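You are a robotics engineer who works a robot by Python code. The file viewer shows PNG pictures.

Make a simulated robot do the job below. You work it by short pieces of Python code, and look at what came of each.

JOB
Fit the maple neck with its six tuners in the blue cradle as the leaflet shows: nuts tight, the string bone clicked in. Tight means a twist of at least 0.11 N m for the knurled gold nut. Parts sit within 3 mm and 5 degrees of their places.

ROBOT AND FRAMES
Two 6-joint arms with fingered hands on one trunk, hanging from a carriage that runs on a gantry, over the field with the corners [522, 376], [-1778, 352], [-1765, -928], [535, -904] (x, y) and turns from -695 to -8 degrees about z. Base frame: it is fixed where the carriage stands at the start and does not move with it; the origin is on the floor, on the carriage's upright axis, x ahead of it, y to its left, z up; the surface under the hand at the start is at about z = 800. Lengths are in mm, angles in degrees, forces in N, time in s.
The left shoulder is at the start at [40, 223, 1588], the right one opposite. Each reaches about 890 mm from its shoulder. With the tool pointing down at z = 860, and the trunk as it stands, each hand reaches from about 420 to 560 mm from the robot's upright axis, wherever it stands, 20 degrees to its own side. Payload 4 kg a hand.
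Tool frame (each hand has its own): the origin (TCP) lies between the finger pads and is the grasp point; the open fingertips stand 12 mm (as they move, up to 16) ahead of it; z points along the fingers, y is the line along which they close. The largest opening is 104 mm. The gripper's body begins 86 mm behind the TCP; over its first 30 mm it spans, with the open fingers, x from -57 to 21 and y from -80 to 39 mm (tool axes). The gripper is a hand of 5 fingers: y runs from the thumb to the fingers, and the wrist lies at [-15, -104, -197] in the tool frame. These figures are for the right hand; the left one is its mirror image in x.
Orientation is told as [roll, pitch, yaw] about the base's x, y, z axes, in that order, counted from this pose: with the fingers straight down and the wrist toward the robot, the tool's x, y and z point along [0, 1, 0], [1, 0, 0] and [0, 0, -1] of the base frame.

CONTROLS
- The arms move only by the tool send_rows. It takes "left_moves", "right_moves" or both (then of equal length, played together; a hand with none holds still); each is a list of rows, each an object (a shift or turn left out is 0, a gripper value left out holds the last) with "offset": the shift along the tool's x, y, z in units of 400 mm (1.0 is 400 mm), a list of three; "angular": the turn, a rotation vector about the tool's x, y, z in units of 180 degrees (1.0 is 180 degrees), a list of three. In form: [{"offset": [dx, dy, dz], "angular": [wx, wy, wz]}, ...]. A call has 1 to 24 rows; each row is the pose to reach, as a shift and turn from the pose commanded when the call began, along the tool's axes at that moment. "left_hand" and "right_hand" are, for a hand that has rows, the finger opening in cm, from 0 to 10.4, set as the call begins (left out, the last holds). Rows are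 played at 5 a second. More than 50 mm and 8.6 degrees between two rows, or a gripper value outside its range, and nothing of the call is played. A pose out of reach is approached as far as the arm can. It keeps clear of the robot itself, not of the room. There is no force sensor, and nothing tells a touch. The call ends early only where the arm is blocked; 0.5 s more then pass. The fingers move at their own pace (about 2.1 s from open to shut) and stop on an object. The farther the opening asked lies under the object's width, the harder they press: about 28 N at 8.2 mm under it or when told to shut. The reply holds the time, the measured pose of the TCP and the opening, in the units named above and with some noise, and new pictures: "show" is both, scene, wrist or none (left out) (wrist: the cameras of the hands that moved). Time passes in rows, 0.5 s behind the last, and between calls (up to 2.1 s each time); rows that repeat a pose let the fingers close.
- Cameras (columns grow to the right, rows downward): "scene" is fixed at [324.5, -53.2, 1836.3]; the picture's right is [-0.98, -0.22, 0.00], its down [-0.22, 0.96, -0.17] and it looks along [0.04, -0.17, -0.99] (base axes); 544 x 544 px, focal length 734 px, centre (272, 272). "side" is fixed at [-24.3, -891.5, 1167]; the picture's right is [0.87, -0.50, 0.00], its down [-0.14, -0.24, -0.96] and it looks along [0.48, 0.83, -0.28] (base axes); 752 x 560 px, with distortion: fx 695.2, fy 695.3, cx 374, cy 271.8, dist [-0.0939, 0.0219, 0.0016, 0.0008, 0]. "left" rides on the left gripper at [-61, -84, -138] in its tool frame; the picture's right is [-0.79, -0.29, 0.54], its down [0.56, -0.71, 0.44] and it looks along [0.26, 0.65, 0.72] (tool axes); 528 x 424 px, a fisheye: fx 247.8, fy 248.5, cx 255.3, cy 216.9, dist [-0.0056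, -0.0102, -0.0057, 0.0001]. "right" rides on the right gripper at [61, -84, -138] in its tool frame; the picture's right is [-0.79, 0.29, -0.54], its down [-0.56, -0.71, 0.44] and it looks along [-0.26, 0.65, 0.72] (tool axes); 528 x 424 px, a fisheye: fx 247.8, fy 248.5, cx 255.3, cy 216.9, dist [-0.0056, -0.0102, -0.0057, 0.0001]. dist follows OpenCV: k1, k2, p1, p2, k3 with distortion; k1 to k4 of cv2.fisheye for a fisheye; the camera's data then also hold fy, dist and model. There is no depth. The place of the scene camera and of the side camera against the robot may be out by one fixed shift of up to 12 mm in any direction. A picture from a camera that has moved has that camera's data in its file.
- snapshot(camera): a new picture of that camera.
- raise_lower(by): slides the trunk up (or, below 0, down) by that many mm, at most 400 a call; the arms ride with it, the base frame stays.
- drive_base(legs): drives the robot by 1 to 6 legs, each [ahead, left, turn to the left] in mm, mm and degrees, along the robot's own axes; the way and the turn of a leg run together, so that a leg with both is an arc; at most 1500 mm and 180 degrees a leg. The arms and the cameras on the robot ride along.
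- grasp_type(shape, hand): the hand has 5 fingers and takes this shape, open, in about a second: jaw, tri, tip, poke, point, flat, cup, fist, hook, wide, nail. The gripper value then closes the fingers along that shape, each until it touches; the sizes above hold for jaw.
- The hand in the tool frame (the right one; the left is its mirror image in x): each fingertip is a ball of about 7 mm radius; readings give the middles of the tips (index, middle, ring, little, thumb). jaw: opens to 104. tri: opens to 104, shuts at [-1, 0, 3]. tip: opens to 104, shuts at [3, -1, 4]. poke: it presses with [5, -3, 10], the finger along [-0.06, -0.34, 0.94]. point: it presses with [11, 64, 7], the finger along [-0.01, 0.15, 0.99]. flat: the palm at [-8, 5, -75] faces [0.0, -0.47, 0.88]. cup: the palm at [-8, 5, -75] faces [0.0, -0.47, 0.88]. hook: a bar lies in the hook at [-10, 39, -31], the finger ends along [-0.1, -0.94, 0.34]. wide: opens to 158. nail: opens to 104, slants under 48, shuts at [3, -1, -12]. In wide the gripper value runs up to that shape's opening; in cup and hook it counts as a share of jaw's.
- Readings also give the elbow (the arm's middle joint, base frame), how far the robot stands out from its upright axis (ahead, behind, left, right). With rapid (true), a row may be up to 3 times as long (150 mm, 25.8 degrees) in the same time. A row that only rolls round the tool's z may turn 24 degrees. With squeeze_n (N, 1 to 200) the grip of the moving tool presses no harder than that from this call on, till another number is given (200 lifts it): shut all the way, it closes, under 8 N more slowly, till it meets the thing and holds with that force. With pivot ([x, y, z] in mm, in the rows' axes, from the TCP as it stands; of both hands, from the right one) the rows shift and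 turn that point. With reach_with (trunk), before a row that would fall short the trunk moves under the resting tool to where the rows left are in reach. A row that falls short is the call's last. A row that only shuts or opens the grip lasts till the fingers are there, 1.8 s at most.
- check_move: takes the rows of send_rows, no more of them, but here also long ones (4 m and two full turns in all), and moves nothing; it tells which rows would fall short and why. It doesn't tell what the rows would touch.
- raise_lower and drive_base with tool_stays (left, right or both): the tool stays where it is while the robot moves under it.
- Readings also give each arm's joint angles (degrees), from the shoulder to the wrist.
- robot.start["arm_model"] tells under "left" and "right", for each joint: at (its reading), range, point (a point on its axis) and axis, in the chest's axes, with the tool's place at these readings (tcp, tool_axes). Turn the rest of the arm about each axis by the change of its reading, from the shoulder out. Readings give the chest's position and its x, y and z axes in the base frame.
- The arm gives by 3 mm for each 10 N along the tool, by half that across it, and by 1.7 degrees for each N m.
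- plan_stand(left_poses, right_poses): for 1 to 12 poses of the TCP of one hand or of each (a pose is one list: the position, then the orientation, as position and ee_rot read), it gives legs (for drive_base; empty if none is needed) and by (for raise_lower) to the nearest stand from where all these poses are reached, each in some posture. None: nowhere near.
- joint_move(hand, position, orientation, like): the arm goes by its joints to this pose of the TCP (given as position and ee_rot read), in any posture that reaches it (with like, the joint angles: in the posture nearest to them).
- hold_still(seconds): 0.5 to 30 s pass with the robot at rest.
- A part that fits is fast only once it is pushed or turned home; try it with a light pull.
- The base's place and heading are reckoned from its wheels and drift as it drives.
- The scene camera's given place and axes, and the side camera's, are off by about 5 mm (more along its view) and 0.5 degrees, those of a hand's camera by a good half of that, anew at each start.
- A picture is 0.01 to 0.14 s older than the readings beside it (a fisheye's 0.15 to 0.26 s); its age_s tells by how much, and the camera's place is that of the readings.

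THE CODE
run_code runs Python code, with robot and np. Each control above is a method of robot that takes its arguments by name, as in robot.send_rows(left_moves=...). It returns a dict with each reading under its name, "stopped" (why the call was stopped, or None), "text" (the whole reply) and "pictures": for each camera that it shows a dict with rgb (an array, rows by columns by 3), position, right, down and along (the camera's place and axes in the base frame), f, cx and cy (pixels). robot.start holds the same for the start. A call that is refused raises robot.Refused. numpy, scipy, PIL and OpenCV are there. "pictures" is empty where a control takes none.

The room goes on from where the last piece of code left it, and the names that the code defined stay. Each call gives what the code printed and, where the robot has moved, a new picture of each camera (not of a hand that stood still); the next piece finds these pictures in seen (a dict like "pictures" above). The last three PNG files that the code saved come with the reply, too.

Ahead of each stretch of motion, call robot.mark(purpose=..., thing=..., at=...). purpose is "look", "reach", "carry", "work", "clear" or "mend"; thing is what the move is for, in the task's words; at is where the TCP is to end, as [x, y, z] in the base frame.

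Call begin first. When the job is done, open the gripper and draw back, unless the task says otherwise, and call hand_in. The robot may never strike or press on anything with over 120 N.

Request:
begin()

```text
The code runs in /workdir/runs/start0.
clock: 0.0
left_position: [617.7, 77.9, 981.0]
left_ee_rot: [0.0, 0.0, 0.1]
left_gripper_width: 103.6
left_shape: jaw
left_fingertips: [[-11.1, 58.1, 3.6], [10.6, 59.0, 3.5], [30.7, 58.8, 0.3], [54.1, 55.3, -17.7], [-0.5, -58.9, 1.6]]
left_joint angles: [31.3, -17.0, 0.0, 30.2, -36.5, -29.3, 31.1]
left_elbow: [237.1, 120.9, 1321.1]
right_position: [462.8, -352.3, 1120.8]
right_ee_rot: [0.0, -0.1, 0.0]
right_gripper_width: 103.7
right_shape: jaw
right_fingertips: [[11.0, 57.8, 2.3], [-10.2, 59.1, 4.8], [-32.0, 59.1, 0.1], [-55.6, 55.7, -17.5], [-0.1, -59.2, 1.1]]
right_joint angles: [-3.7, 18.0, 0.0, 110.1, 14.6, -68.7, 6.6]
right_elbow: [48.3, -331.6, 1258.3]
trunk travel left (down, up): [-761.0, 39.0]
robot x, y, heading: [0.2, 1.9, -0.0]
stands out: [694.0, 94.0, 292.0, 415.0]
chest position: [-0.8, 0.1, 1587.8]
chest axes: [[1.0, 0.0, 0.0], [0.0, 1.0, 0.0], [0.0, 0.0, 1.0]]
at 0 s; pictures: scene, right, left, side
```

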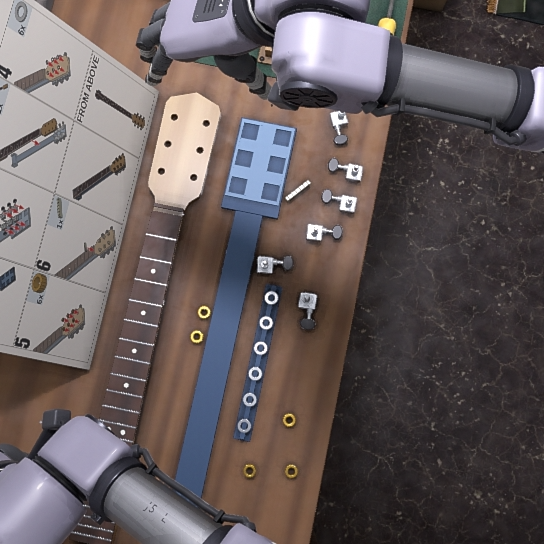

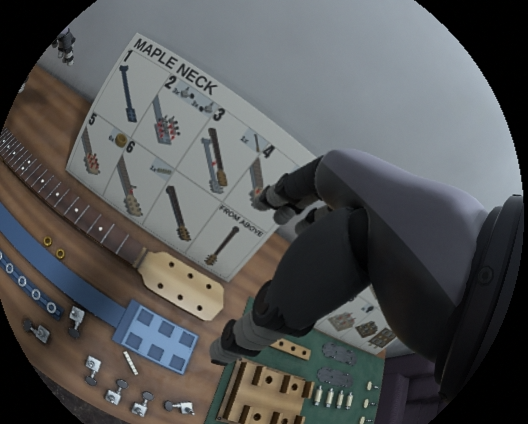

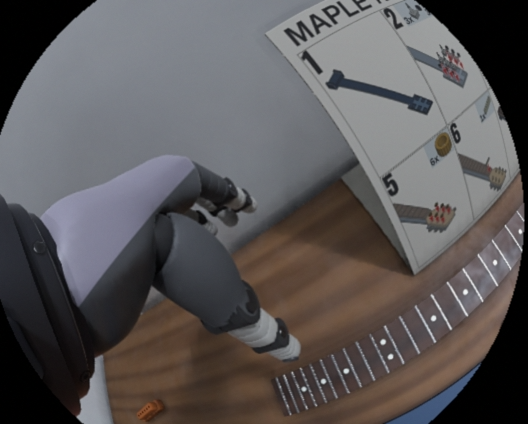

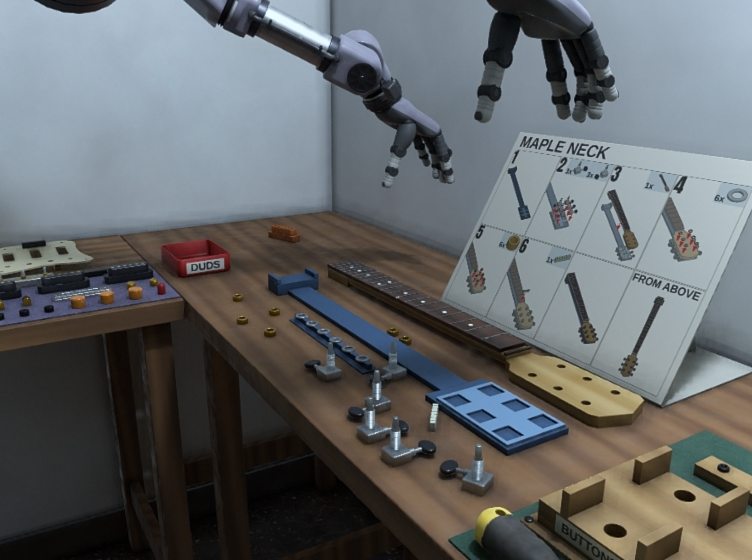

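```python
import numpy as np, cv2, os
from PIL import Image
print(os.getcwd())
S=robot.start
print(S.keys())
for k,v in S['pictures'].items():
    print(k,{a:(b if a!='rgb' else b.shape) for a,b in v.items()})
print(S['arm_model'])
def crop(p,box,s,name):
    im=Image.fromarray(p['rgb'] if isinstance(p,dict) else p).crop(box)
    im=im.resize((int(im.width*s),int(im.height*s)),Image.LANCZOS); im.save(name)
crop(S['pictures']['side'],(430,120,752,410),4,'a.png')
crop(S['pictures']['scene'],(0,0,200,380),4,'b.png')
crop(S['pictures']['scene'],(130,80,400,350),4.5,'c.png')
```

```text
/workdir/runs/start0
dict_keys(['stopped', 'text', 'clock', 'left_position', 'left_ee_rot', 'left_gripper_width', 'left_shape', 'left_fingertips', 'left_joint angles', 'left_elbow', 'right_position', 'right_ee_rot', 'right_gripper_width', 'right_shape', 'right_fingertips', 'right_joint angles', 'right_elbow', 'trunk travel left (down, up)', 'robot x, y, heading', 'stands out', 'chest position', 'chest axes', 'pictures', 'arm_model'])
scene {'position': array([ 324.5,  -53.2, 1836.3]), 'right': array([-0.9757, -0.219 ,  0.    ]), 'down': array([-0.2158,  0.9613, -0.1712]), 'along': array([ 0.0375, -0.1671, -0.9852]), 'f': 734.1, 'cx': 272.0, 'cy': 272.0, 'age_s': 0.094, 'rgb': (544, 544, 3)}
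right {'position': array([ 380.6, -291.8, 1257.9]), 'right': array([ 0.2884, -0.7893,  0.542 ]), 'down': array([-0.706 , -0.5577, -0.4365]), 'along': array([ 0.6467, -0.2568, -0.7182]), 'f': 247.8, 'cx': 255.3, 'cy': 216.9, 'fy': 248.5, 'dist': array([-0.0056, -0.0102, -0.0057,  0.0001]), 'model': 'fisheye', 'age_s': 0.184, 'rgb': (424, 528, 3)}
left {'position': array([ 534.4,   17. , 1118.6]), 'right': array([-0.29  , -0.7888, -0.5419]), 'down': array([-0.7057,  0.5587, -0.4357]), 'along': array([ 0.6465,  0.256 , -0.7187]), 'f': 247.8, 'cx': 255.3, 'cy': 216.9, 'fy': 248.5, 'dist': array([-0.0056, -0.0102, -0.0057,  0.0001]), 'model': 'fisheye', 'age_s': 0.206, 'rgb': (424, 528, 3)}
side {'position': array([ -24.3, -891.5, 1167. ]), 'right': array([ 0.8677, -0.4971,  0.    ]), 'down': array([-0.1402, -0.2448, -0.9594]), 'along': array([ 0.4769,  0.8324, -0.2821]), 'f': 695.2, 'cx': 374.0, 'cy': 271.8, 'fy': 695.3, 'dist': array([-0.0939,  0.0219,  0.0016,  0.0008,  0.    ]), 'model': 'radial', 'age_s': 0.113, 'rgb': (560, 752, 3)}
{'left': {'at': [31.29, -17.04, 0.0, 30.23, -36.45, -29.29, 31.06], 'range': [[-66.0, 170.0], [-23.0, 147.0], [0.0, 0.0], [2.0, 144.0], [-164.0, 164.0], [-115.0, 115.0], [-172.0, 172.0]], 'point': [[40.0, 152.4, 0.0], [40.0, 223.0, 0.0], [91.3, 192.7, -84.3], [236.8, 122.2, -265.4], [306.9, 92.7, -335.4], [513.2, 93.1, -409.3], [546.3, 93.1, -453.3]], 'axis': [[0.0, -1.0, 0.0], [0.8545, 0.0, 0.5194], [0.0, 0.0, 0.0], [-0.1522, -0.9561, 0.2504], [-0.8593, 0.2531, 0.4444], [-0.4125, -0.8567, -0.3097], [-0.6015, 0.0009, 0.7989]], 'slides': [False, False, False, False, False, False, False], 'tcp': [617.6, 77.9, -606.6], 'tool_axes': [[0.0005, 1.0, -0.0007], [1.0, -0.0005, -0.0004], [-0.0004, -0.0007, -1.0]]}, 'right': {'at': [-3.69, 18.05, 0.0,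 110.13, 14.6, -68.65, 6.57], 'range': [[-66.0, 170.0], [-23.0, 147.0], [0.0, 0.0], [2.0, 144.0], [-164.0, 164.0], [-115.0, 115.0], [-172.0, 172.0]], 'point': [[40.0, -152.3, 0.0], [40.0, -223.0, 0.0], [33.7, -255.0, -97.9], [49.1, -329.6, -328.5], [152.5, -327.9, -329.8], [359.4, -367.6, -269.6], [392.5, -367.6, -313.5]], 'axis': [[0.0, -1.0, 0.0], [-0.9979, 0.0, 0.0644], [0.0, 0.0, 0.0], [0.0199, -0.9508, 0.3091], [0.958, 0.1066, 0.2661], [0.0914, -0.9934, 0.0689], [0.6018, 0.0, -0.7986]], 'slides': [False, False, False, False, False, False, False], 'tcp': [463.9, -352.6, -466.8], 'tool_axes': [[0.0, 1.0, -0.0001], [1.0, 0.0, 0.0], [0.0, -0.0001, -1.0]]}}
at 0 s; pictures: a.png, b.png, c.png
```

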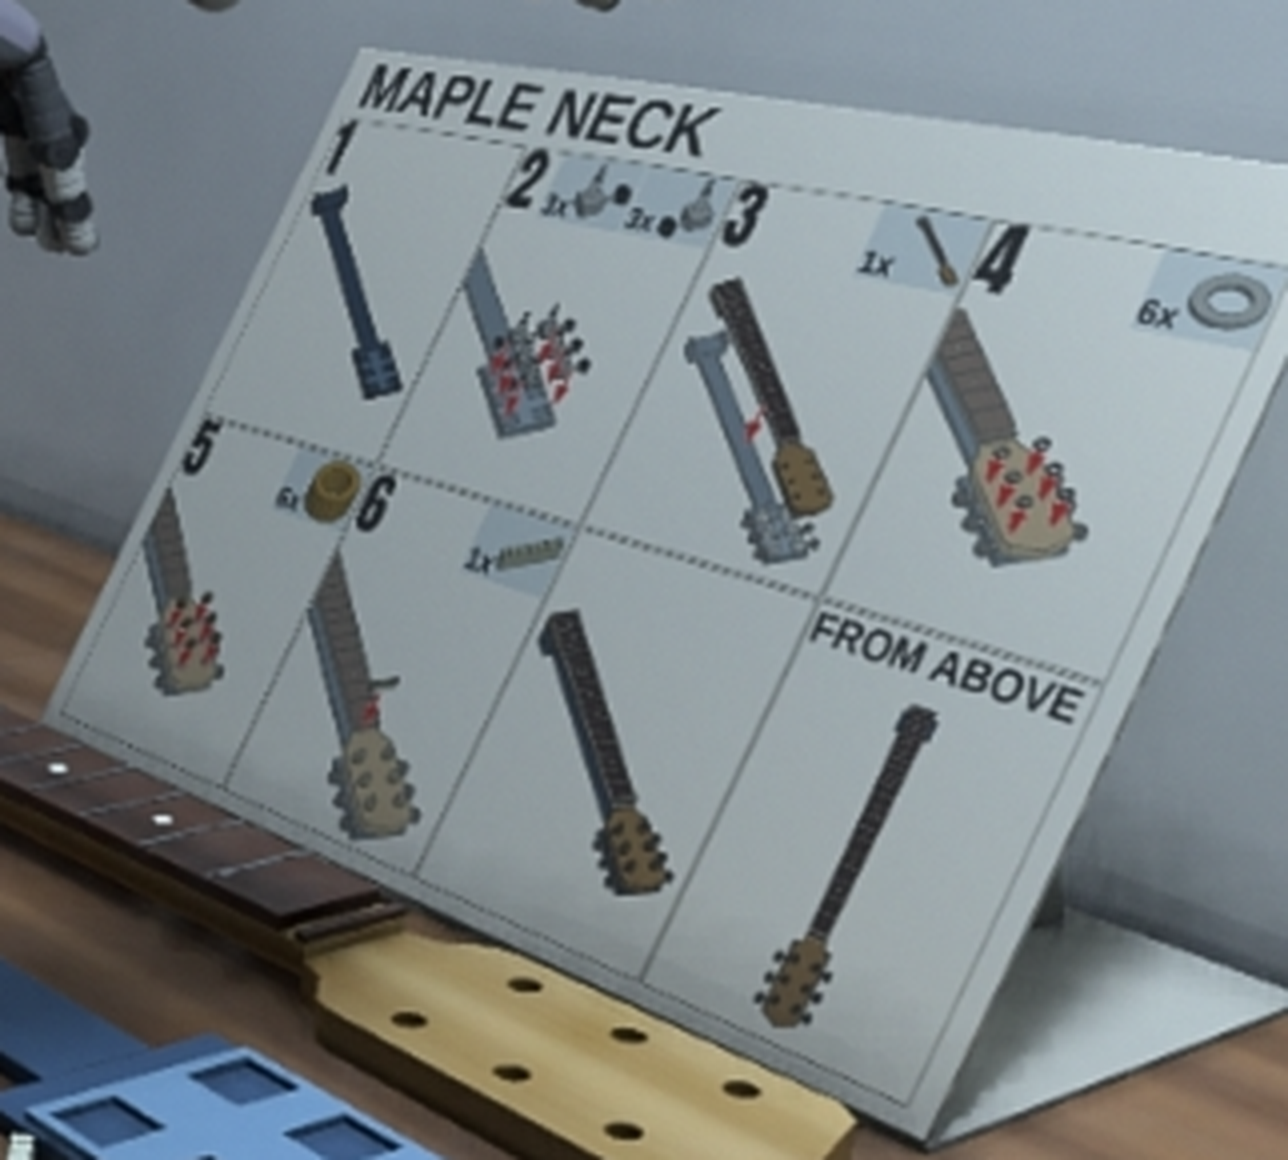

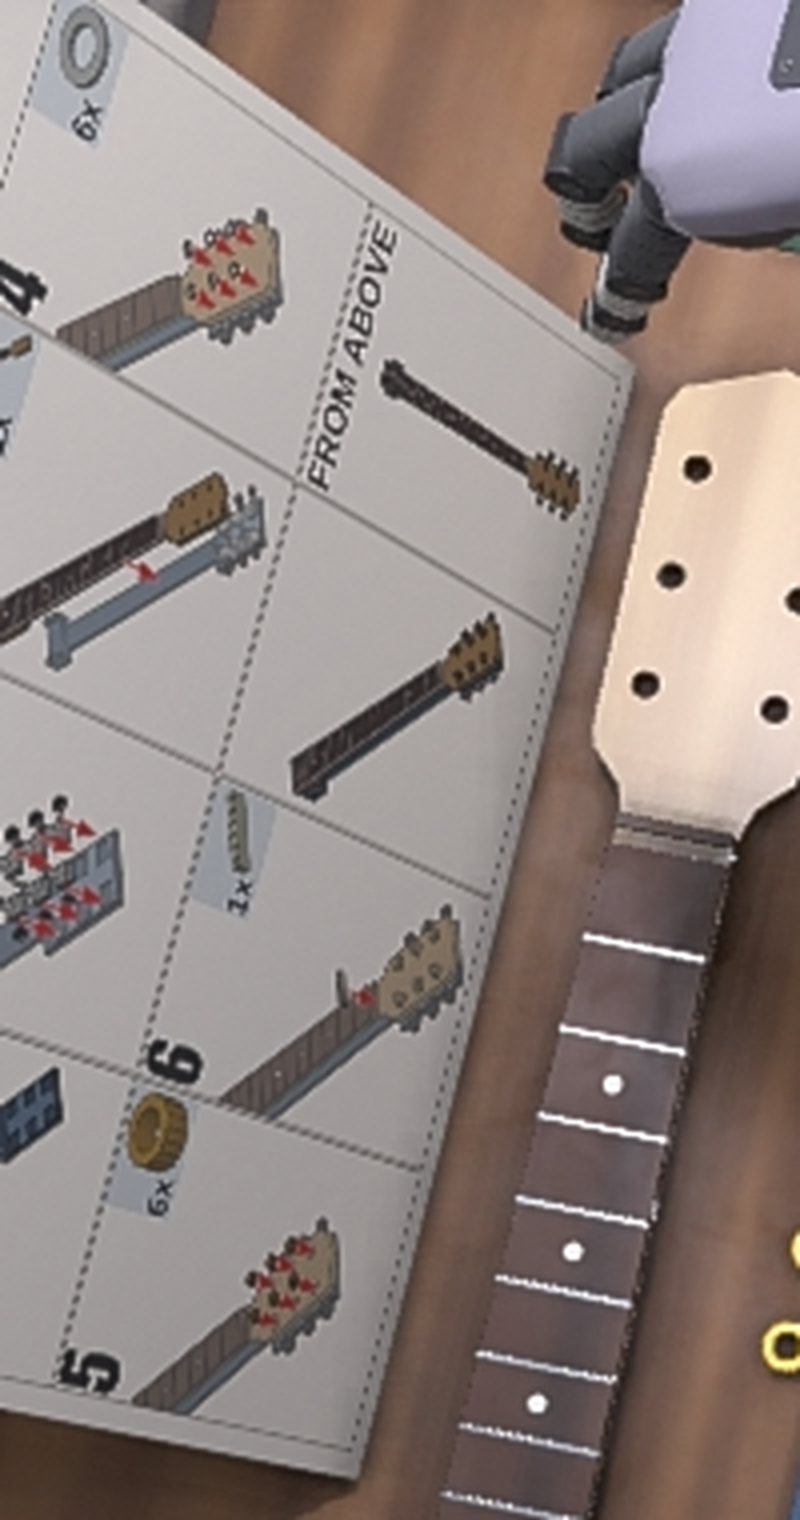

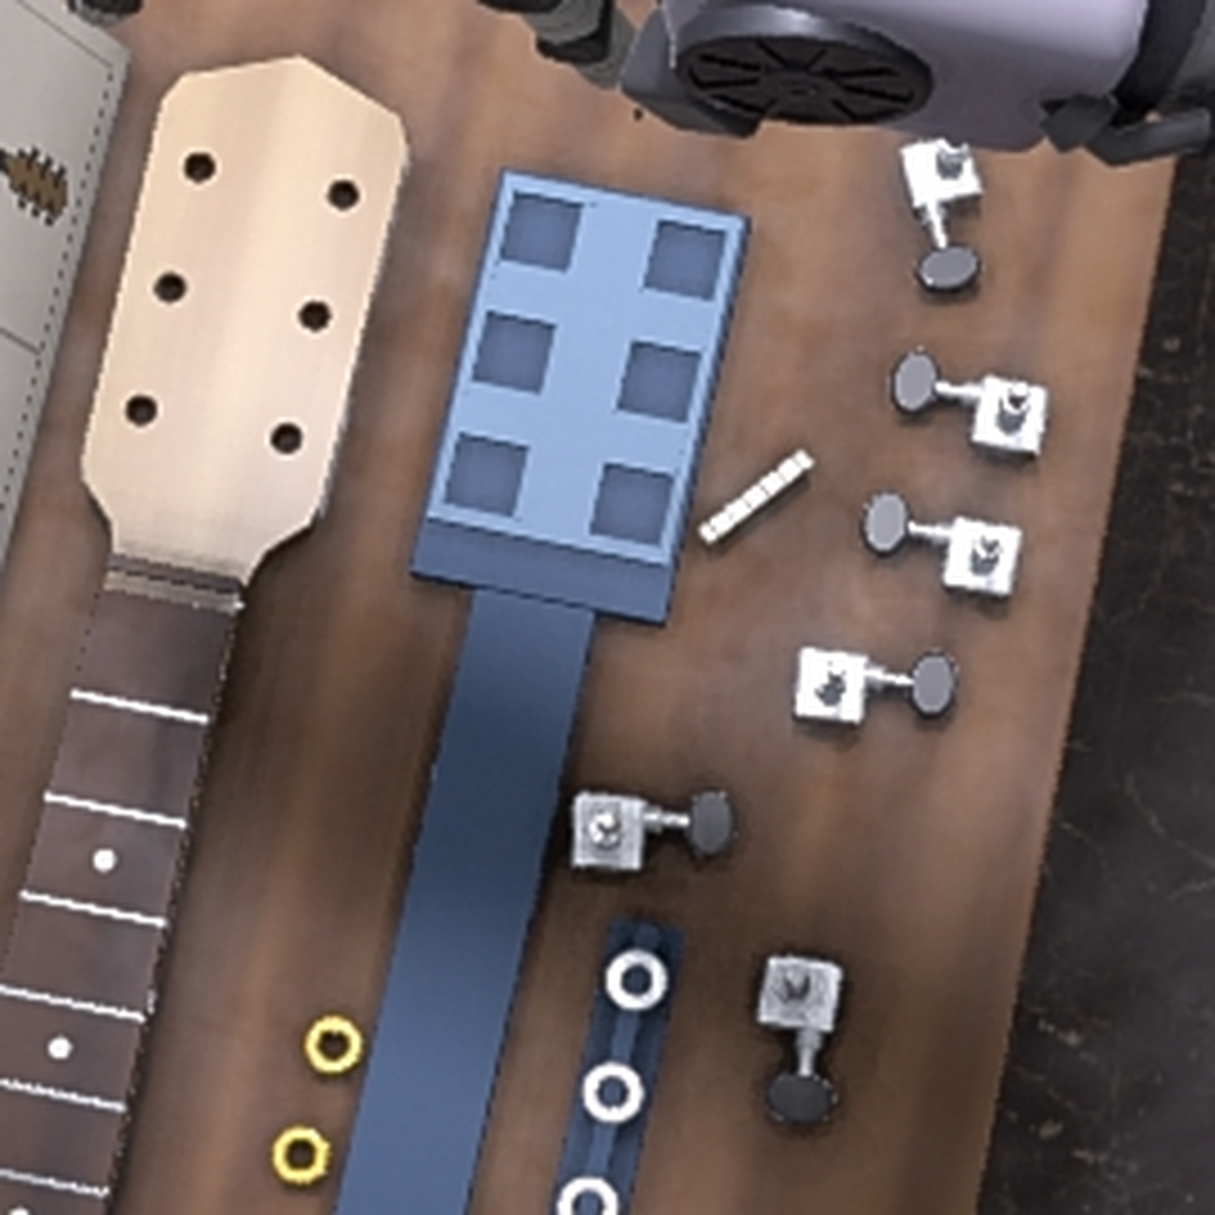

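```python
import time
def snap(cam,n=1):
    ps=[]
    for i in range(n):
        r=robot.snapshot(camera=cam)
        ps.append(r['pictures'][cam])
    p=dict(ps[-1]); p['rgb']=np.clip(np.mean([q['rgb'].astype(float) for q in ps],0)+.5,0,255).astype(np.uint8)
    for k in ('position','right','down','along'):
        p[k]=np.mean([q[k] for q in ps],0)
    p['all']=ps
    return p
t=time.time()
r=robot.snapshot(camera='scene'); print(r.keys(), r['text'], time.time()-t)
P0={c:snap(c,6) for c in ('scene','side','left','right')}
print(time.time()-t)
crop(P0['side'],(210,240,530,510),4.5,'a.png')
crop(P0['scene'],(240,100,380,340),7,'b.png')
crop(P0['left'],(260,0,528,290),4.5,'c.png')
```

```text
dict_keys(['stopped', 'text', 'taken', 'pictures']) taken 0.8255324363708496
13.44044828414917
at 0 s; pictures: a.png, b.png, c.png
```

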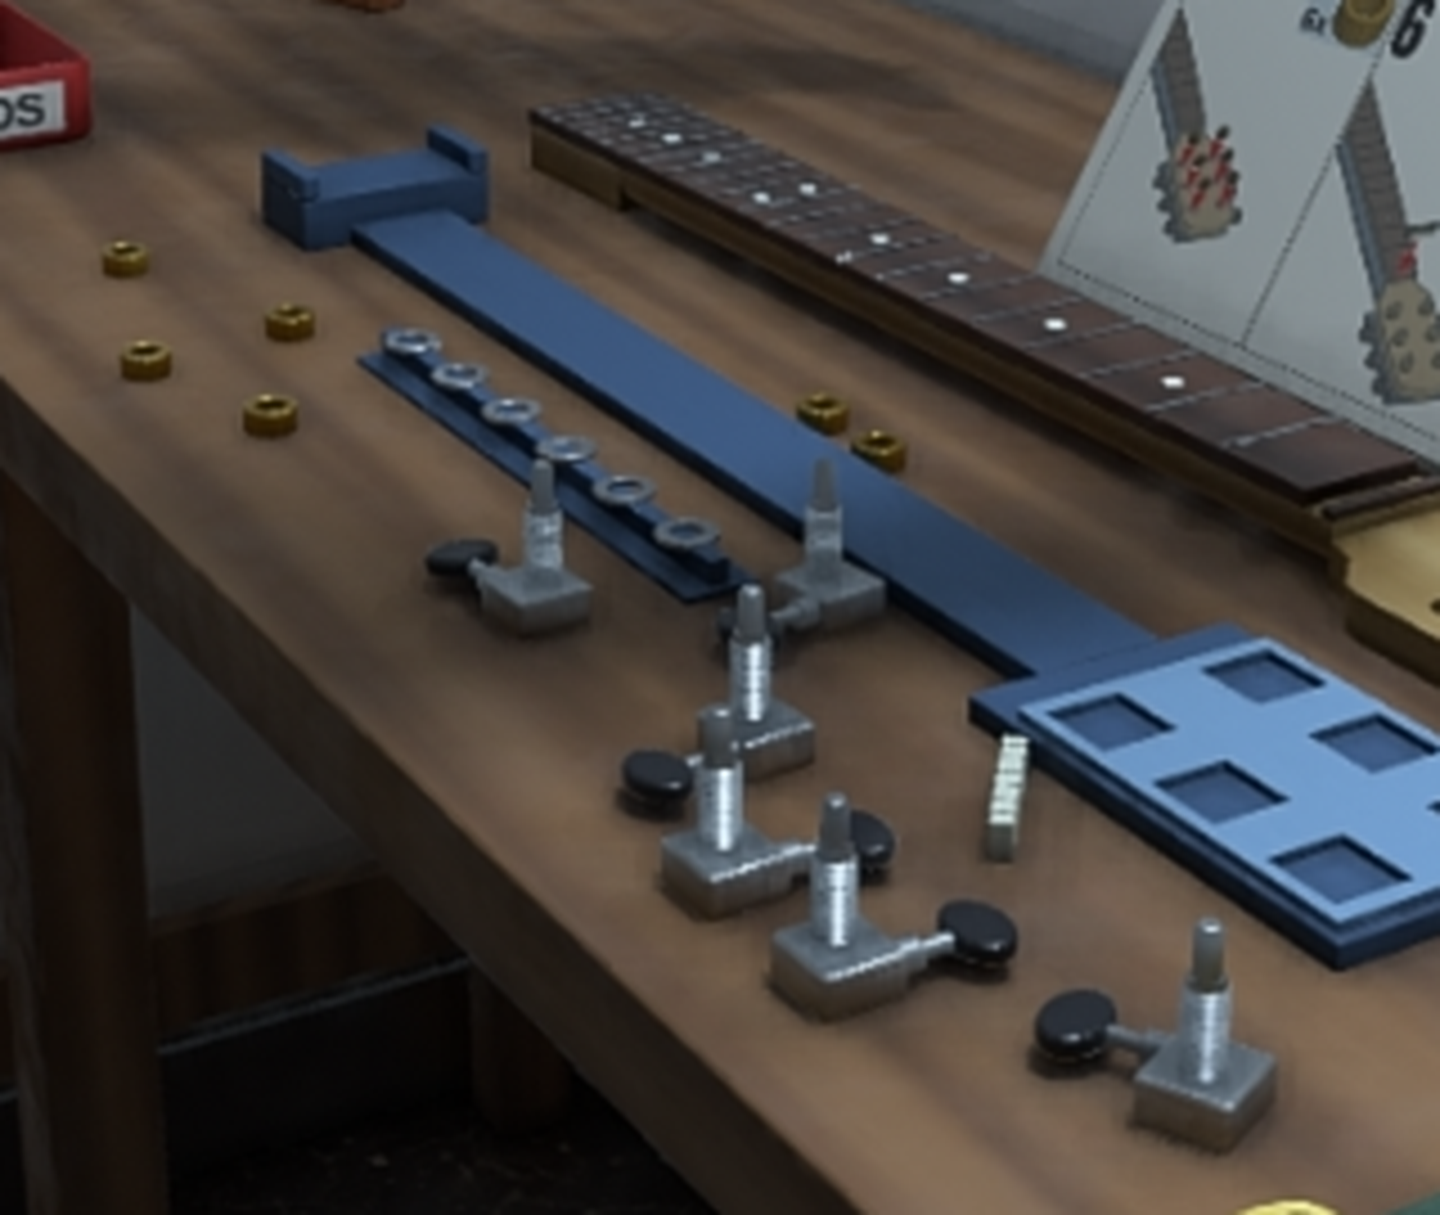

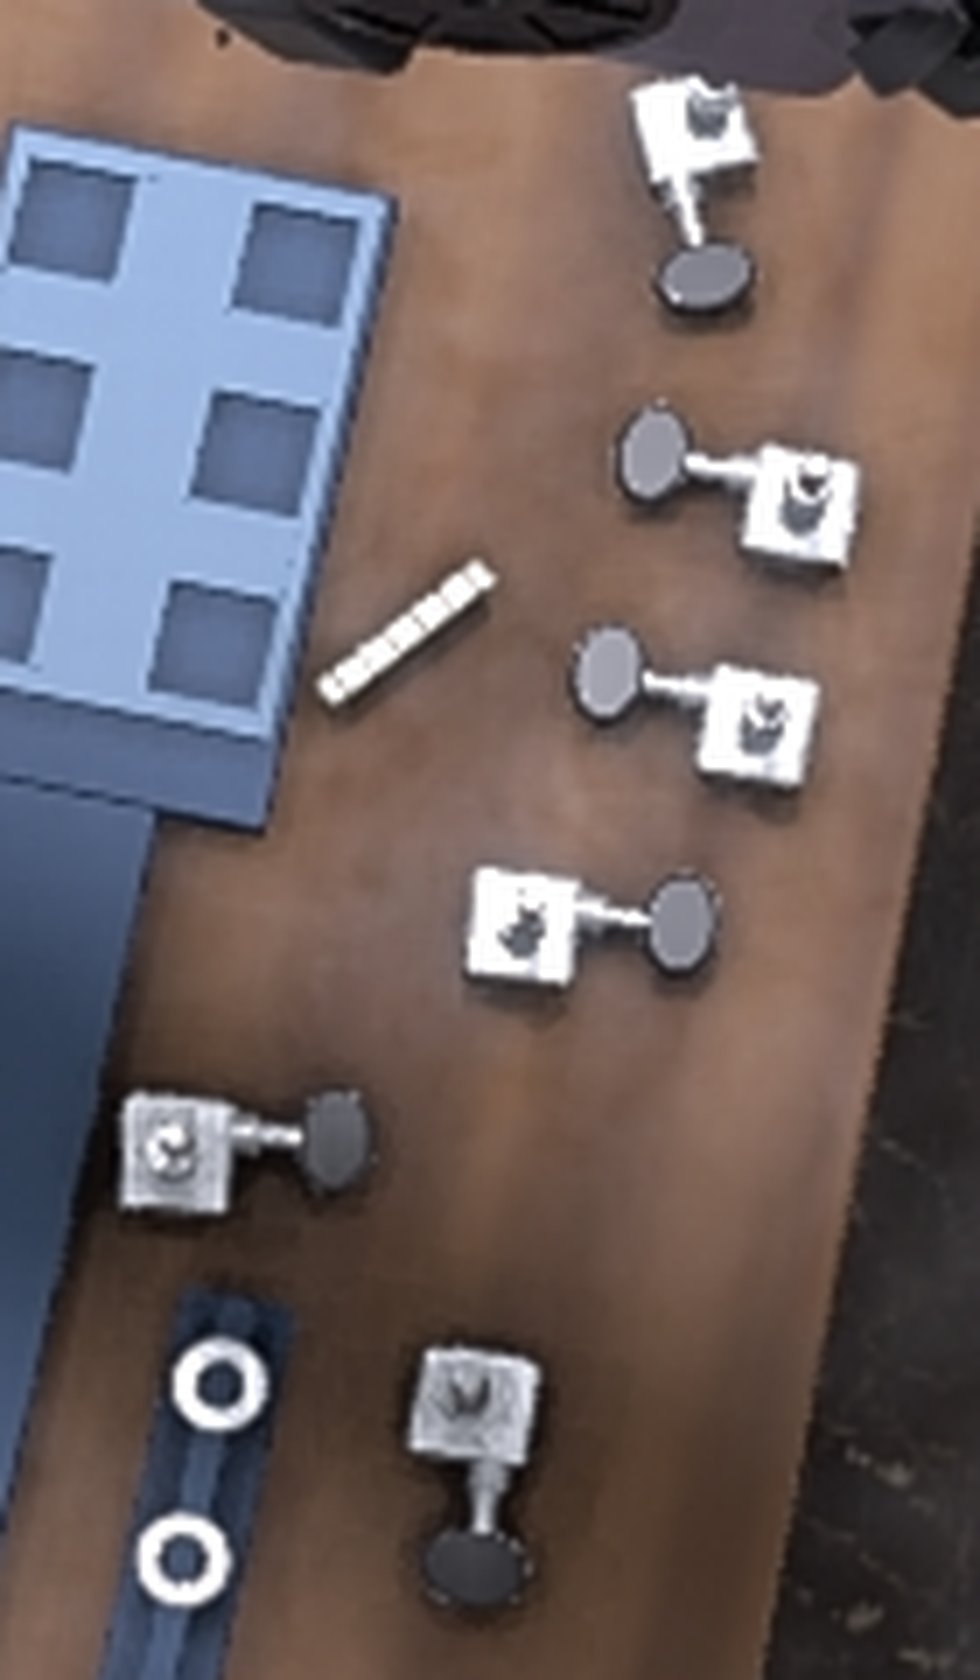

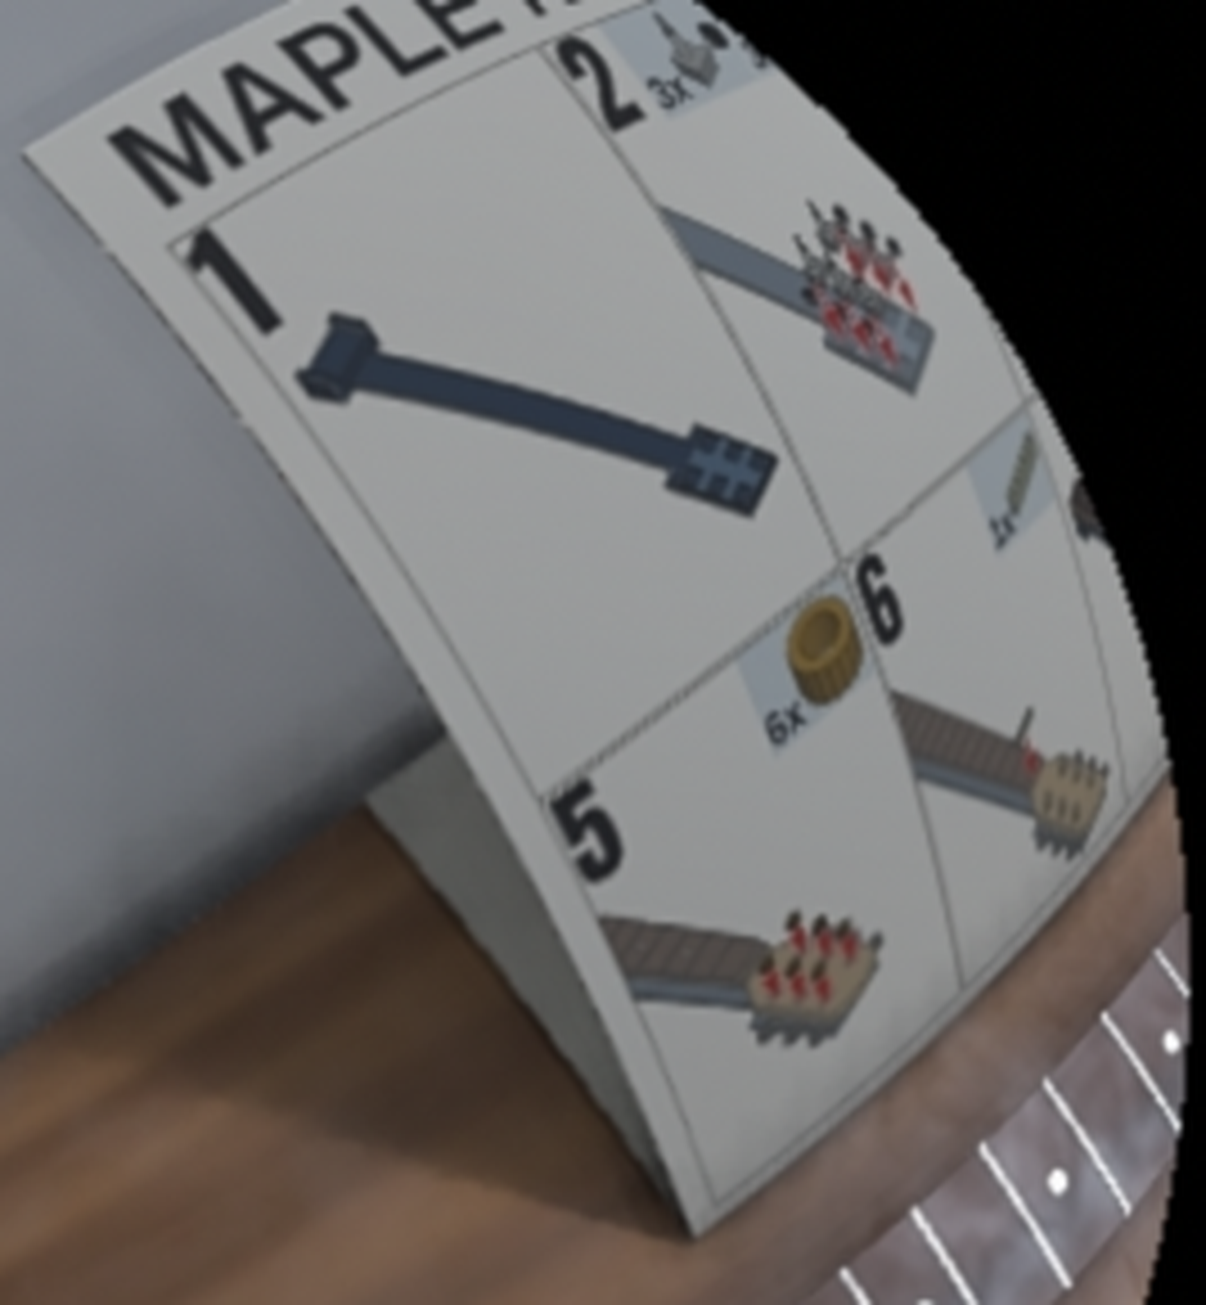

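```python
lib = r'''
import numpy as np, cv2
from PIL import Image, ImageDraw
from scipy.spatial.transform import Rotation as Rot
from scipy.optimize import least_squares
np.set_printoptions(precision=2, suppress=True, linewidth=160)
def camR(p):
    M=np.array([p['right'],p['down'],p['along']],float)
    U,_,Vt=np.linalg.svd(M); return U@Vt
def proj(p,X):
    X=np.asarray(X,float); sh=X.shape[:-1]; X=X.reshape(-1,3)
    c=(X-p['position'])@camR(p).T
    fx=p['f']; fy=p.get('fy',fx); m=p.get('model')
    if m=='fisheye':
        r=np.hypot(c[:,0],c[:,1])+1e-12; th=np.arctan2(r,c[:,2]); k=p['dist']
        td=th*(1+k[0]*th**2+k[1]*th**4+k[2]*th**6+k[3]*th**8)
        x=c[:,0]/r*td; y=c[:,1]/r*td
    else:
        x=c[:,0]/c[:,2]; y=c[:,1]/c[:,2]
        if m=='radial':
            k1,k2,p1,p2,k3=p['dist']; r2=x*x+y*y; g=1+k1*r2+k2*r2**2+k3*r2**3
            x,y=x*g+2*p1*x*y+p2*(r2+2*x*x), y*g+p1*(r2+2*y*y)+2*p2*x*y
    return np.stack([fx*x+p['cx'],fy*y+p['cy']],-1).reshape(sh+(2,))
def ray(p,uv):
    u,v=uv; fx=p['f']; fy=p.get('fy',fx); m=p.get('model')
    x=(u-p['cx'])/fx; y=(v-p['cy'])/fy
    if m=='fisheye':
        td=np.hypot(x,y)+1e-12; th=td; k=p['dist']
        for i in range(30): th=td/(1+k[0]*th**2+k[1]*th**4+k[2]*th**6+k[3]*th**8)
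        d=np.array([x/td*np.sin(th),y/td*np.sin(th),np.cos(th)])
    else:
        if m=='radial':
            k1,k2,p1,p2,k3=p['dist']; x0,y0=x,y
            for i in range(30):
                r2=x*x+y*y; g=1+k1*r2+k2*r2**2+k3*r2**3
                x,y=(x0-2*p1*x*y-p2*(r2+2*x*x))/g,(y0-p1*(r2+2*y*y)-2*p2*x*y)/g
        d=np.array([x,y,1.]); d/=np.linalg.norm(d)
    return camR(p).T@d
def onz(p,uv,z):
    d=ray(p,uv); return p['position']+d*(z-p['position'][2])/d[2]
def tri(*obs):
    A=np.zeros((3,3)); b=np.zeros(3)
    for p,uv in obs:
        d=ray(p,uv); M=np.eye(3)-np.outer(d,d); A+=M; b+=M@p['position']
    X=np.linalg.solve(A,b)
    return X,[float(np.linalg.norm(np.cross(X-p['position'],ray(p,uv)))) for p,uv in obs]
def warp(p,O,ex,ey,w,h,s):
    # picture of plane O+ex*col/s+ey*row/s
    c,r=np.meshgrid(np.arange(int(w*s)),np.arange(int(h*s)))
    X=np.asarray(O,float)+c[...,None]/s*np.asarray(ex,float)+r[...,None]/s*np.asarray(ey,float)
    uv=proj(p,X).astype(np.float32)
    return cv2.remap(p['rgb'],uv[...,0],uv[...,1],cv2.INTER_CUBIC)
def save(a,name): Image.fromarray(np.clip(a,0,255).astype(np.uint8)).save(name)
def zoom(p,box,s,pts=None,gain=1,grid=10,gamma=1):
    rgb=p['rgb'] if isinstance(p,dict) else p
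    x0,y0,x1,y1=box
    c,r=np.meshgrid(np.arange(int((x1-x0)*s)),np.arange(int((y1-y0)*s)))
    a=cv2.remap(rgb,(x0+c/s).astype(np.float32),(y0+r/s).astype(np.float32),cv2.INTER_CUBIC)
    a=np.clip(255*(a/255.)**gamma*gain,0,255).astype(np.uint8).copy()
    if grid:
        for x in range(int(np.ceil(x0/grid)*grid),int(x1),grid):
            cv2.line(a,(int((x-x0)*s),0),(int((x-x0)*s),8),(255,255,0),1); cv2.putText(a,str(x),(int((x-x0)*s)+2,20),0,0.4,(255,255,0),1)
        for y in range(int(np.ceil(y0/grid)*grid),int(y1),grid):
            cv2.line(a,(0,int((y-y0)*s)),(8,int((y-y0)*s)),(255,255,0),1); cv2.putText(a,str(y),(10,int((y-y0)*s)+4),0,0.4,(255,255,0),1)
    if pts is not None:
        for q in np.asarray(pts).reshape(-1,2):
            cv2.circle(a,(int(round((q[0]-x0)*s)),int(round((q[1]-y0)*s))),2,(255,0,0),-1)
    return a
'''
open('lib.py','w').write(lib); exec(lib)
sc,sd,cr,cl=P0['scene'],P0['side'],P0['right'],P0['left']
# leaflet corners
print(tri((sc,(158.5,92)),(sd,(662.5,406.5))))
print(tri((sc,(89.5,369)),(sd,(441,301))))
print(tri((cl,(265,33.5)),(sd,(520,131.5)),(cr,(136,33))))
save(zoom(cr,(0,200,260,424),5,gain=1.3),'a.png')
save(zoom(sd,(400,330,660,470),5.5,gain=1.2),'b.png')
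```

```text
(array([ 589.1 , -456.63,  810.55]), [2.87461881143919, 2.8746188114390434])
(array([582.48, -39.98, 812.44]), [2.749758199068202, 2.7497581990683058])
(array([ 738.91,  -30.59, 1067.47]), [3.720765701762811, 3.4043150818756565, 0.7568347610499758])
at 0 s; pictures: a.png, b.png
```

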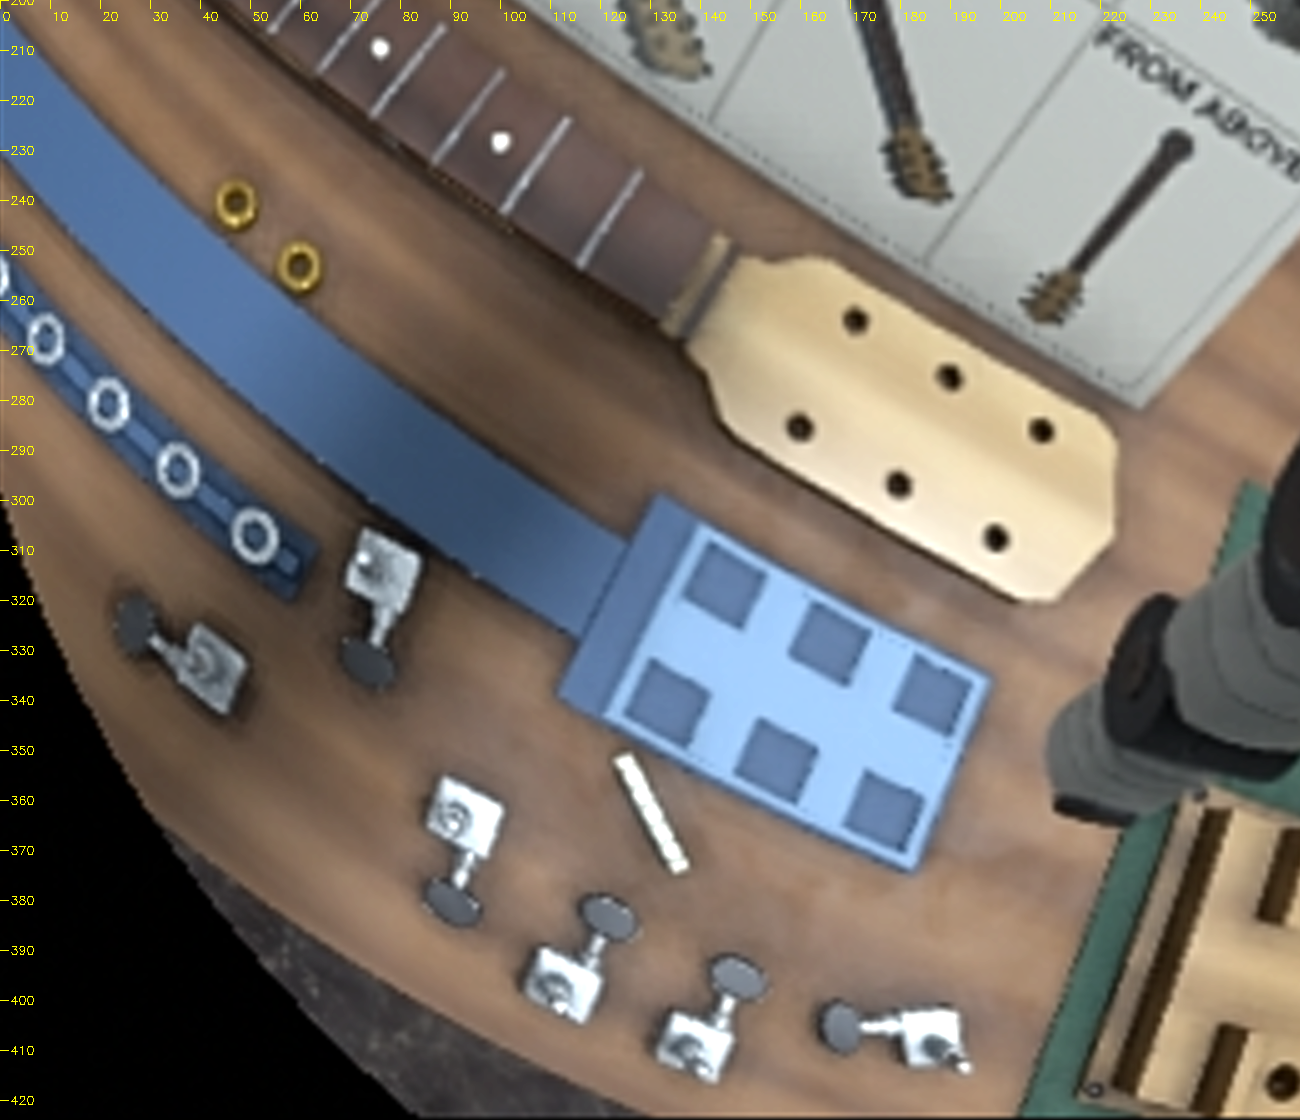

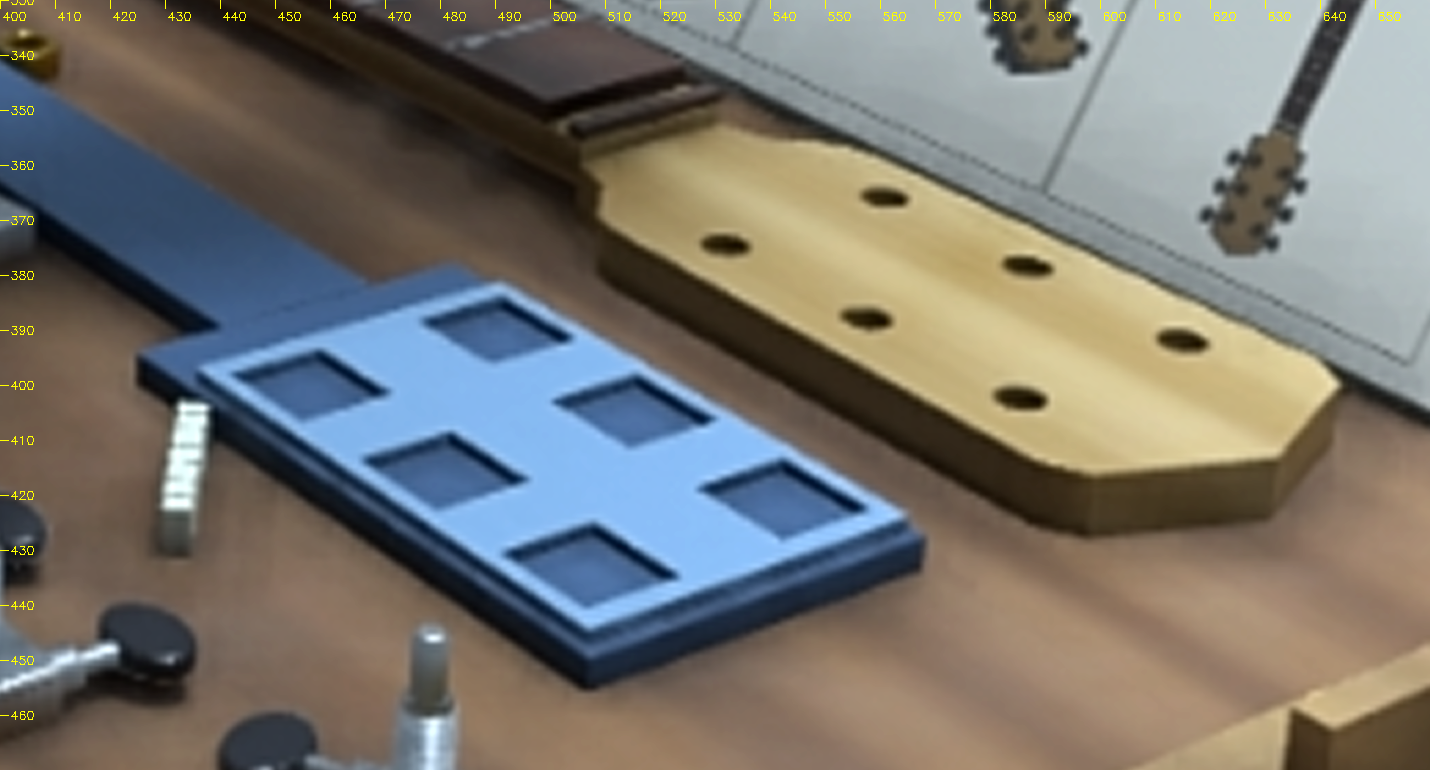

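```python
BL=np.array([582.5,-40,811.5]); BR=np.array([589.1,-456.6,811.5]); TL=np.array([738.9,-30.6,1067.5])
ex=(BR-BL)/np.linalg.norm(BR-BL); ey=(BL-TL); ey-=ex*(ey@ex); ey/=np.linalg.norm(ey)
O=BL-ey*300
sdN=snap('side',16); scN=snap('scene',16)
a=warp(sdN,O+ex*320+ey*215,ex,ey,80,80,8); b=warp(scN,O+ex*320+ey*215,ex,ey,80,80,8)
save(np.hstack([a*1.3,b*1.2]),'a.png')
save(np.vstack([warp(sdN,O+ex*100+ey*20,ex,ey,320,140,4)*1.4,warp(sdN,O+ex*0+ey*160,ex,ey,320,140,4)*1.4]),'b.png')
```

```text
at 0 s; pictures: a.png, b.png
```

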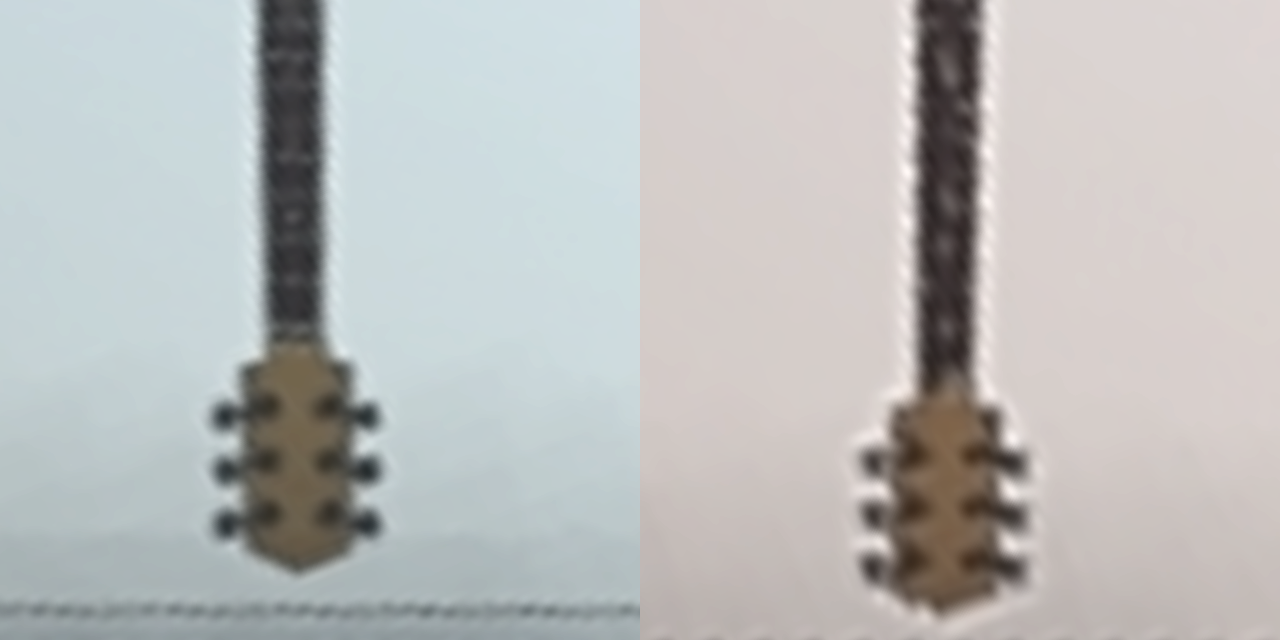

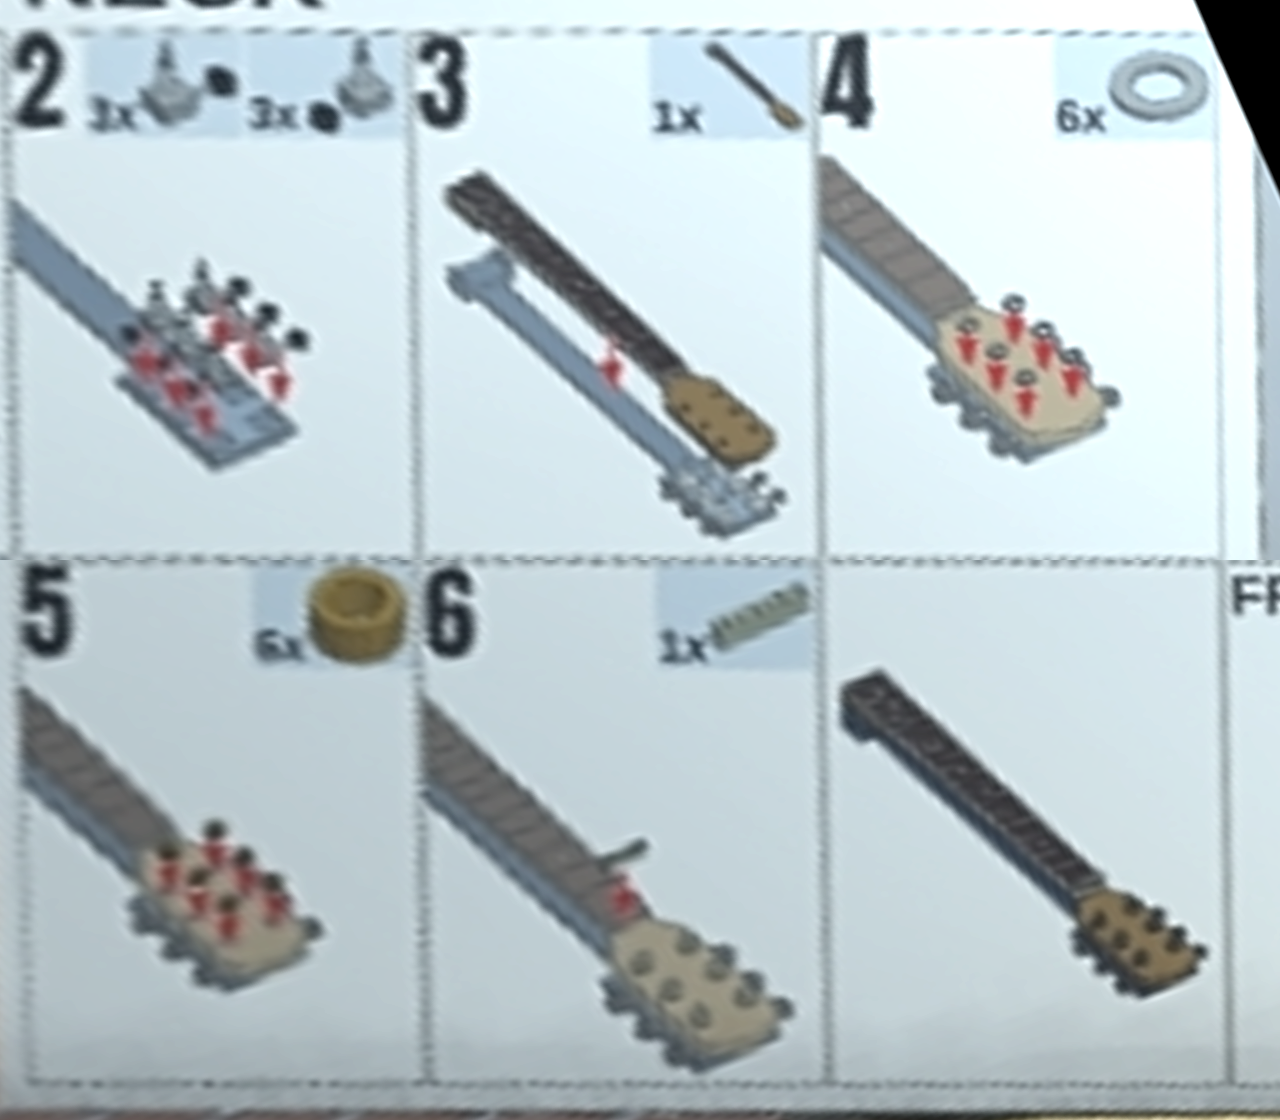

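```python
sc,sd=scN,sdN
save(zoom(sc,(140,85,310,235),8),'a.png')
save(zoom(sc,(60,240,320,490),5),'b.png')
save(zoom(sd,(220,250,500,500),5,gain=1.3),'c.png')
```

```text
at 0 s; pictures: a.png, b.png, c.png
```

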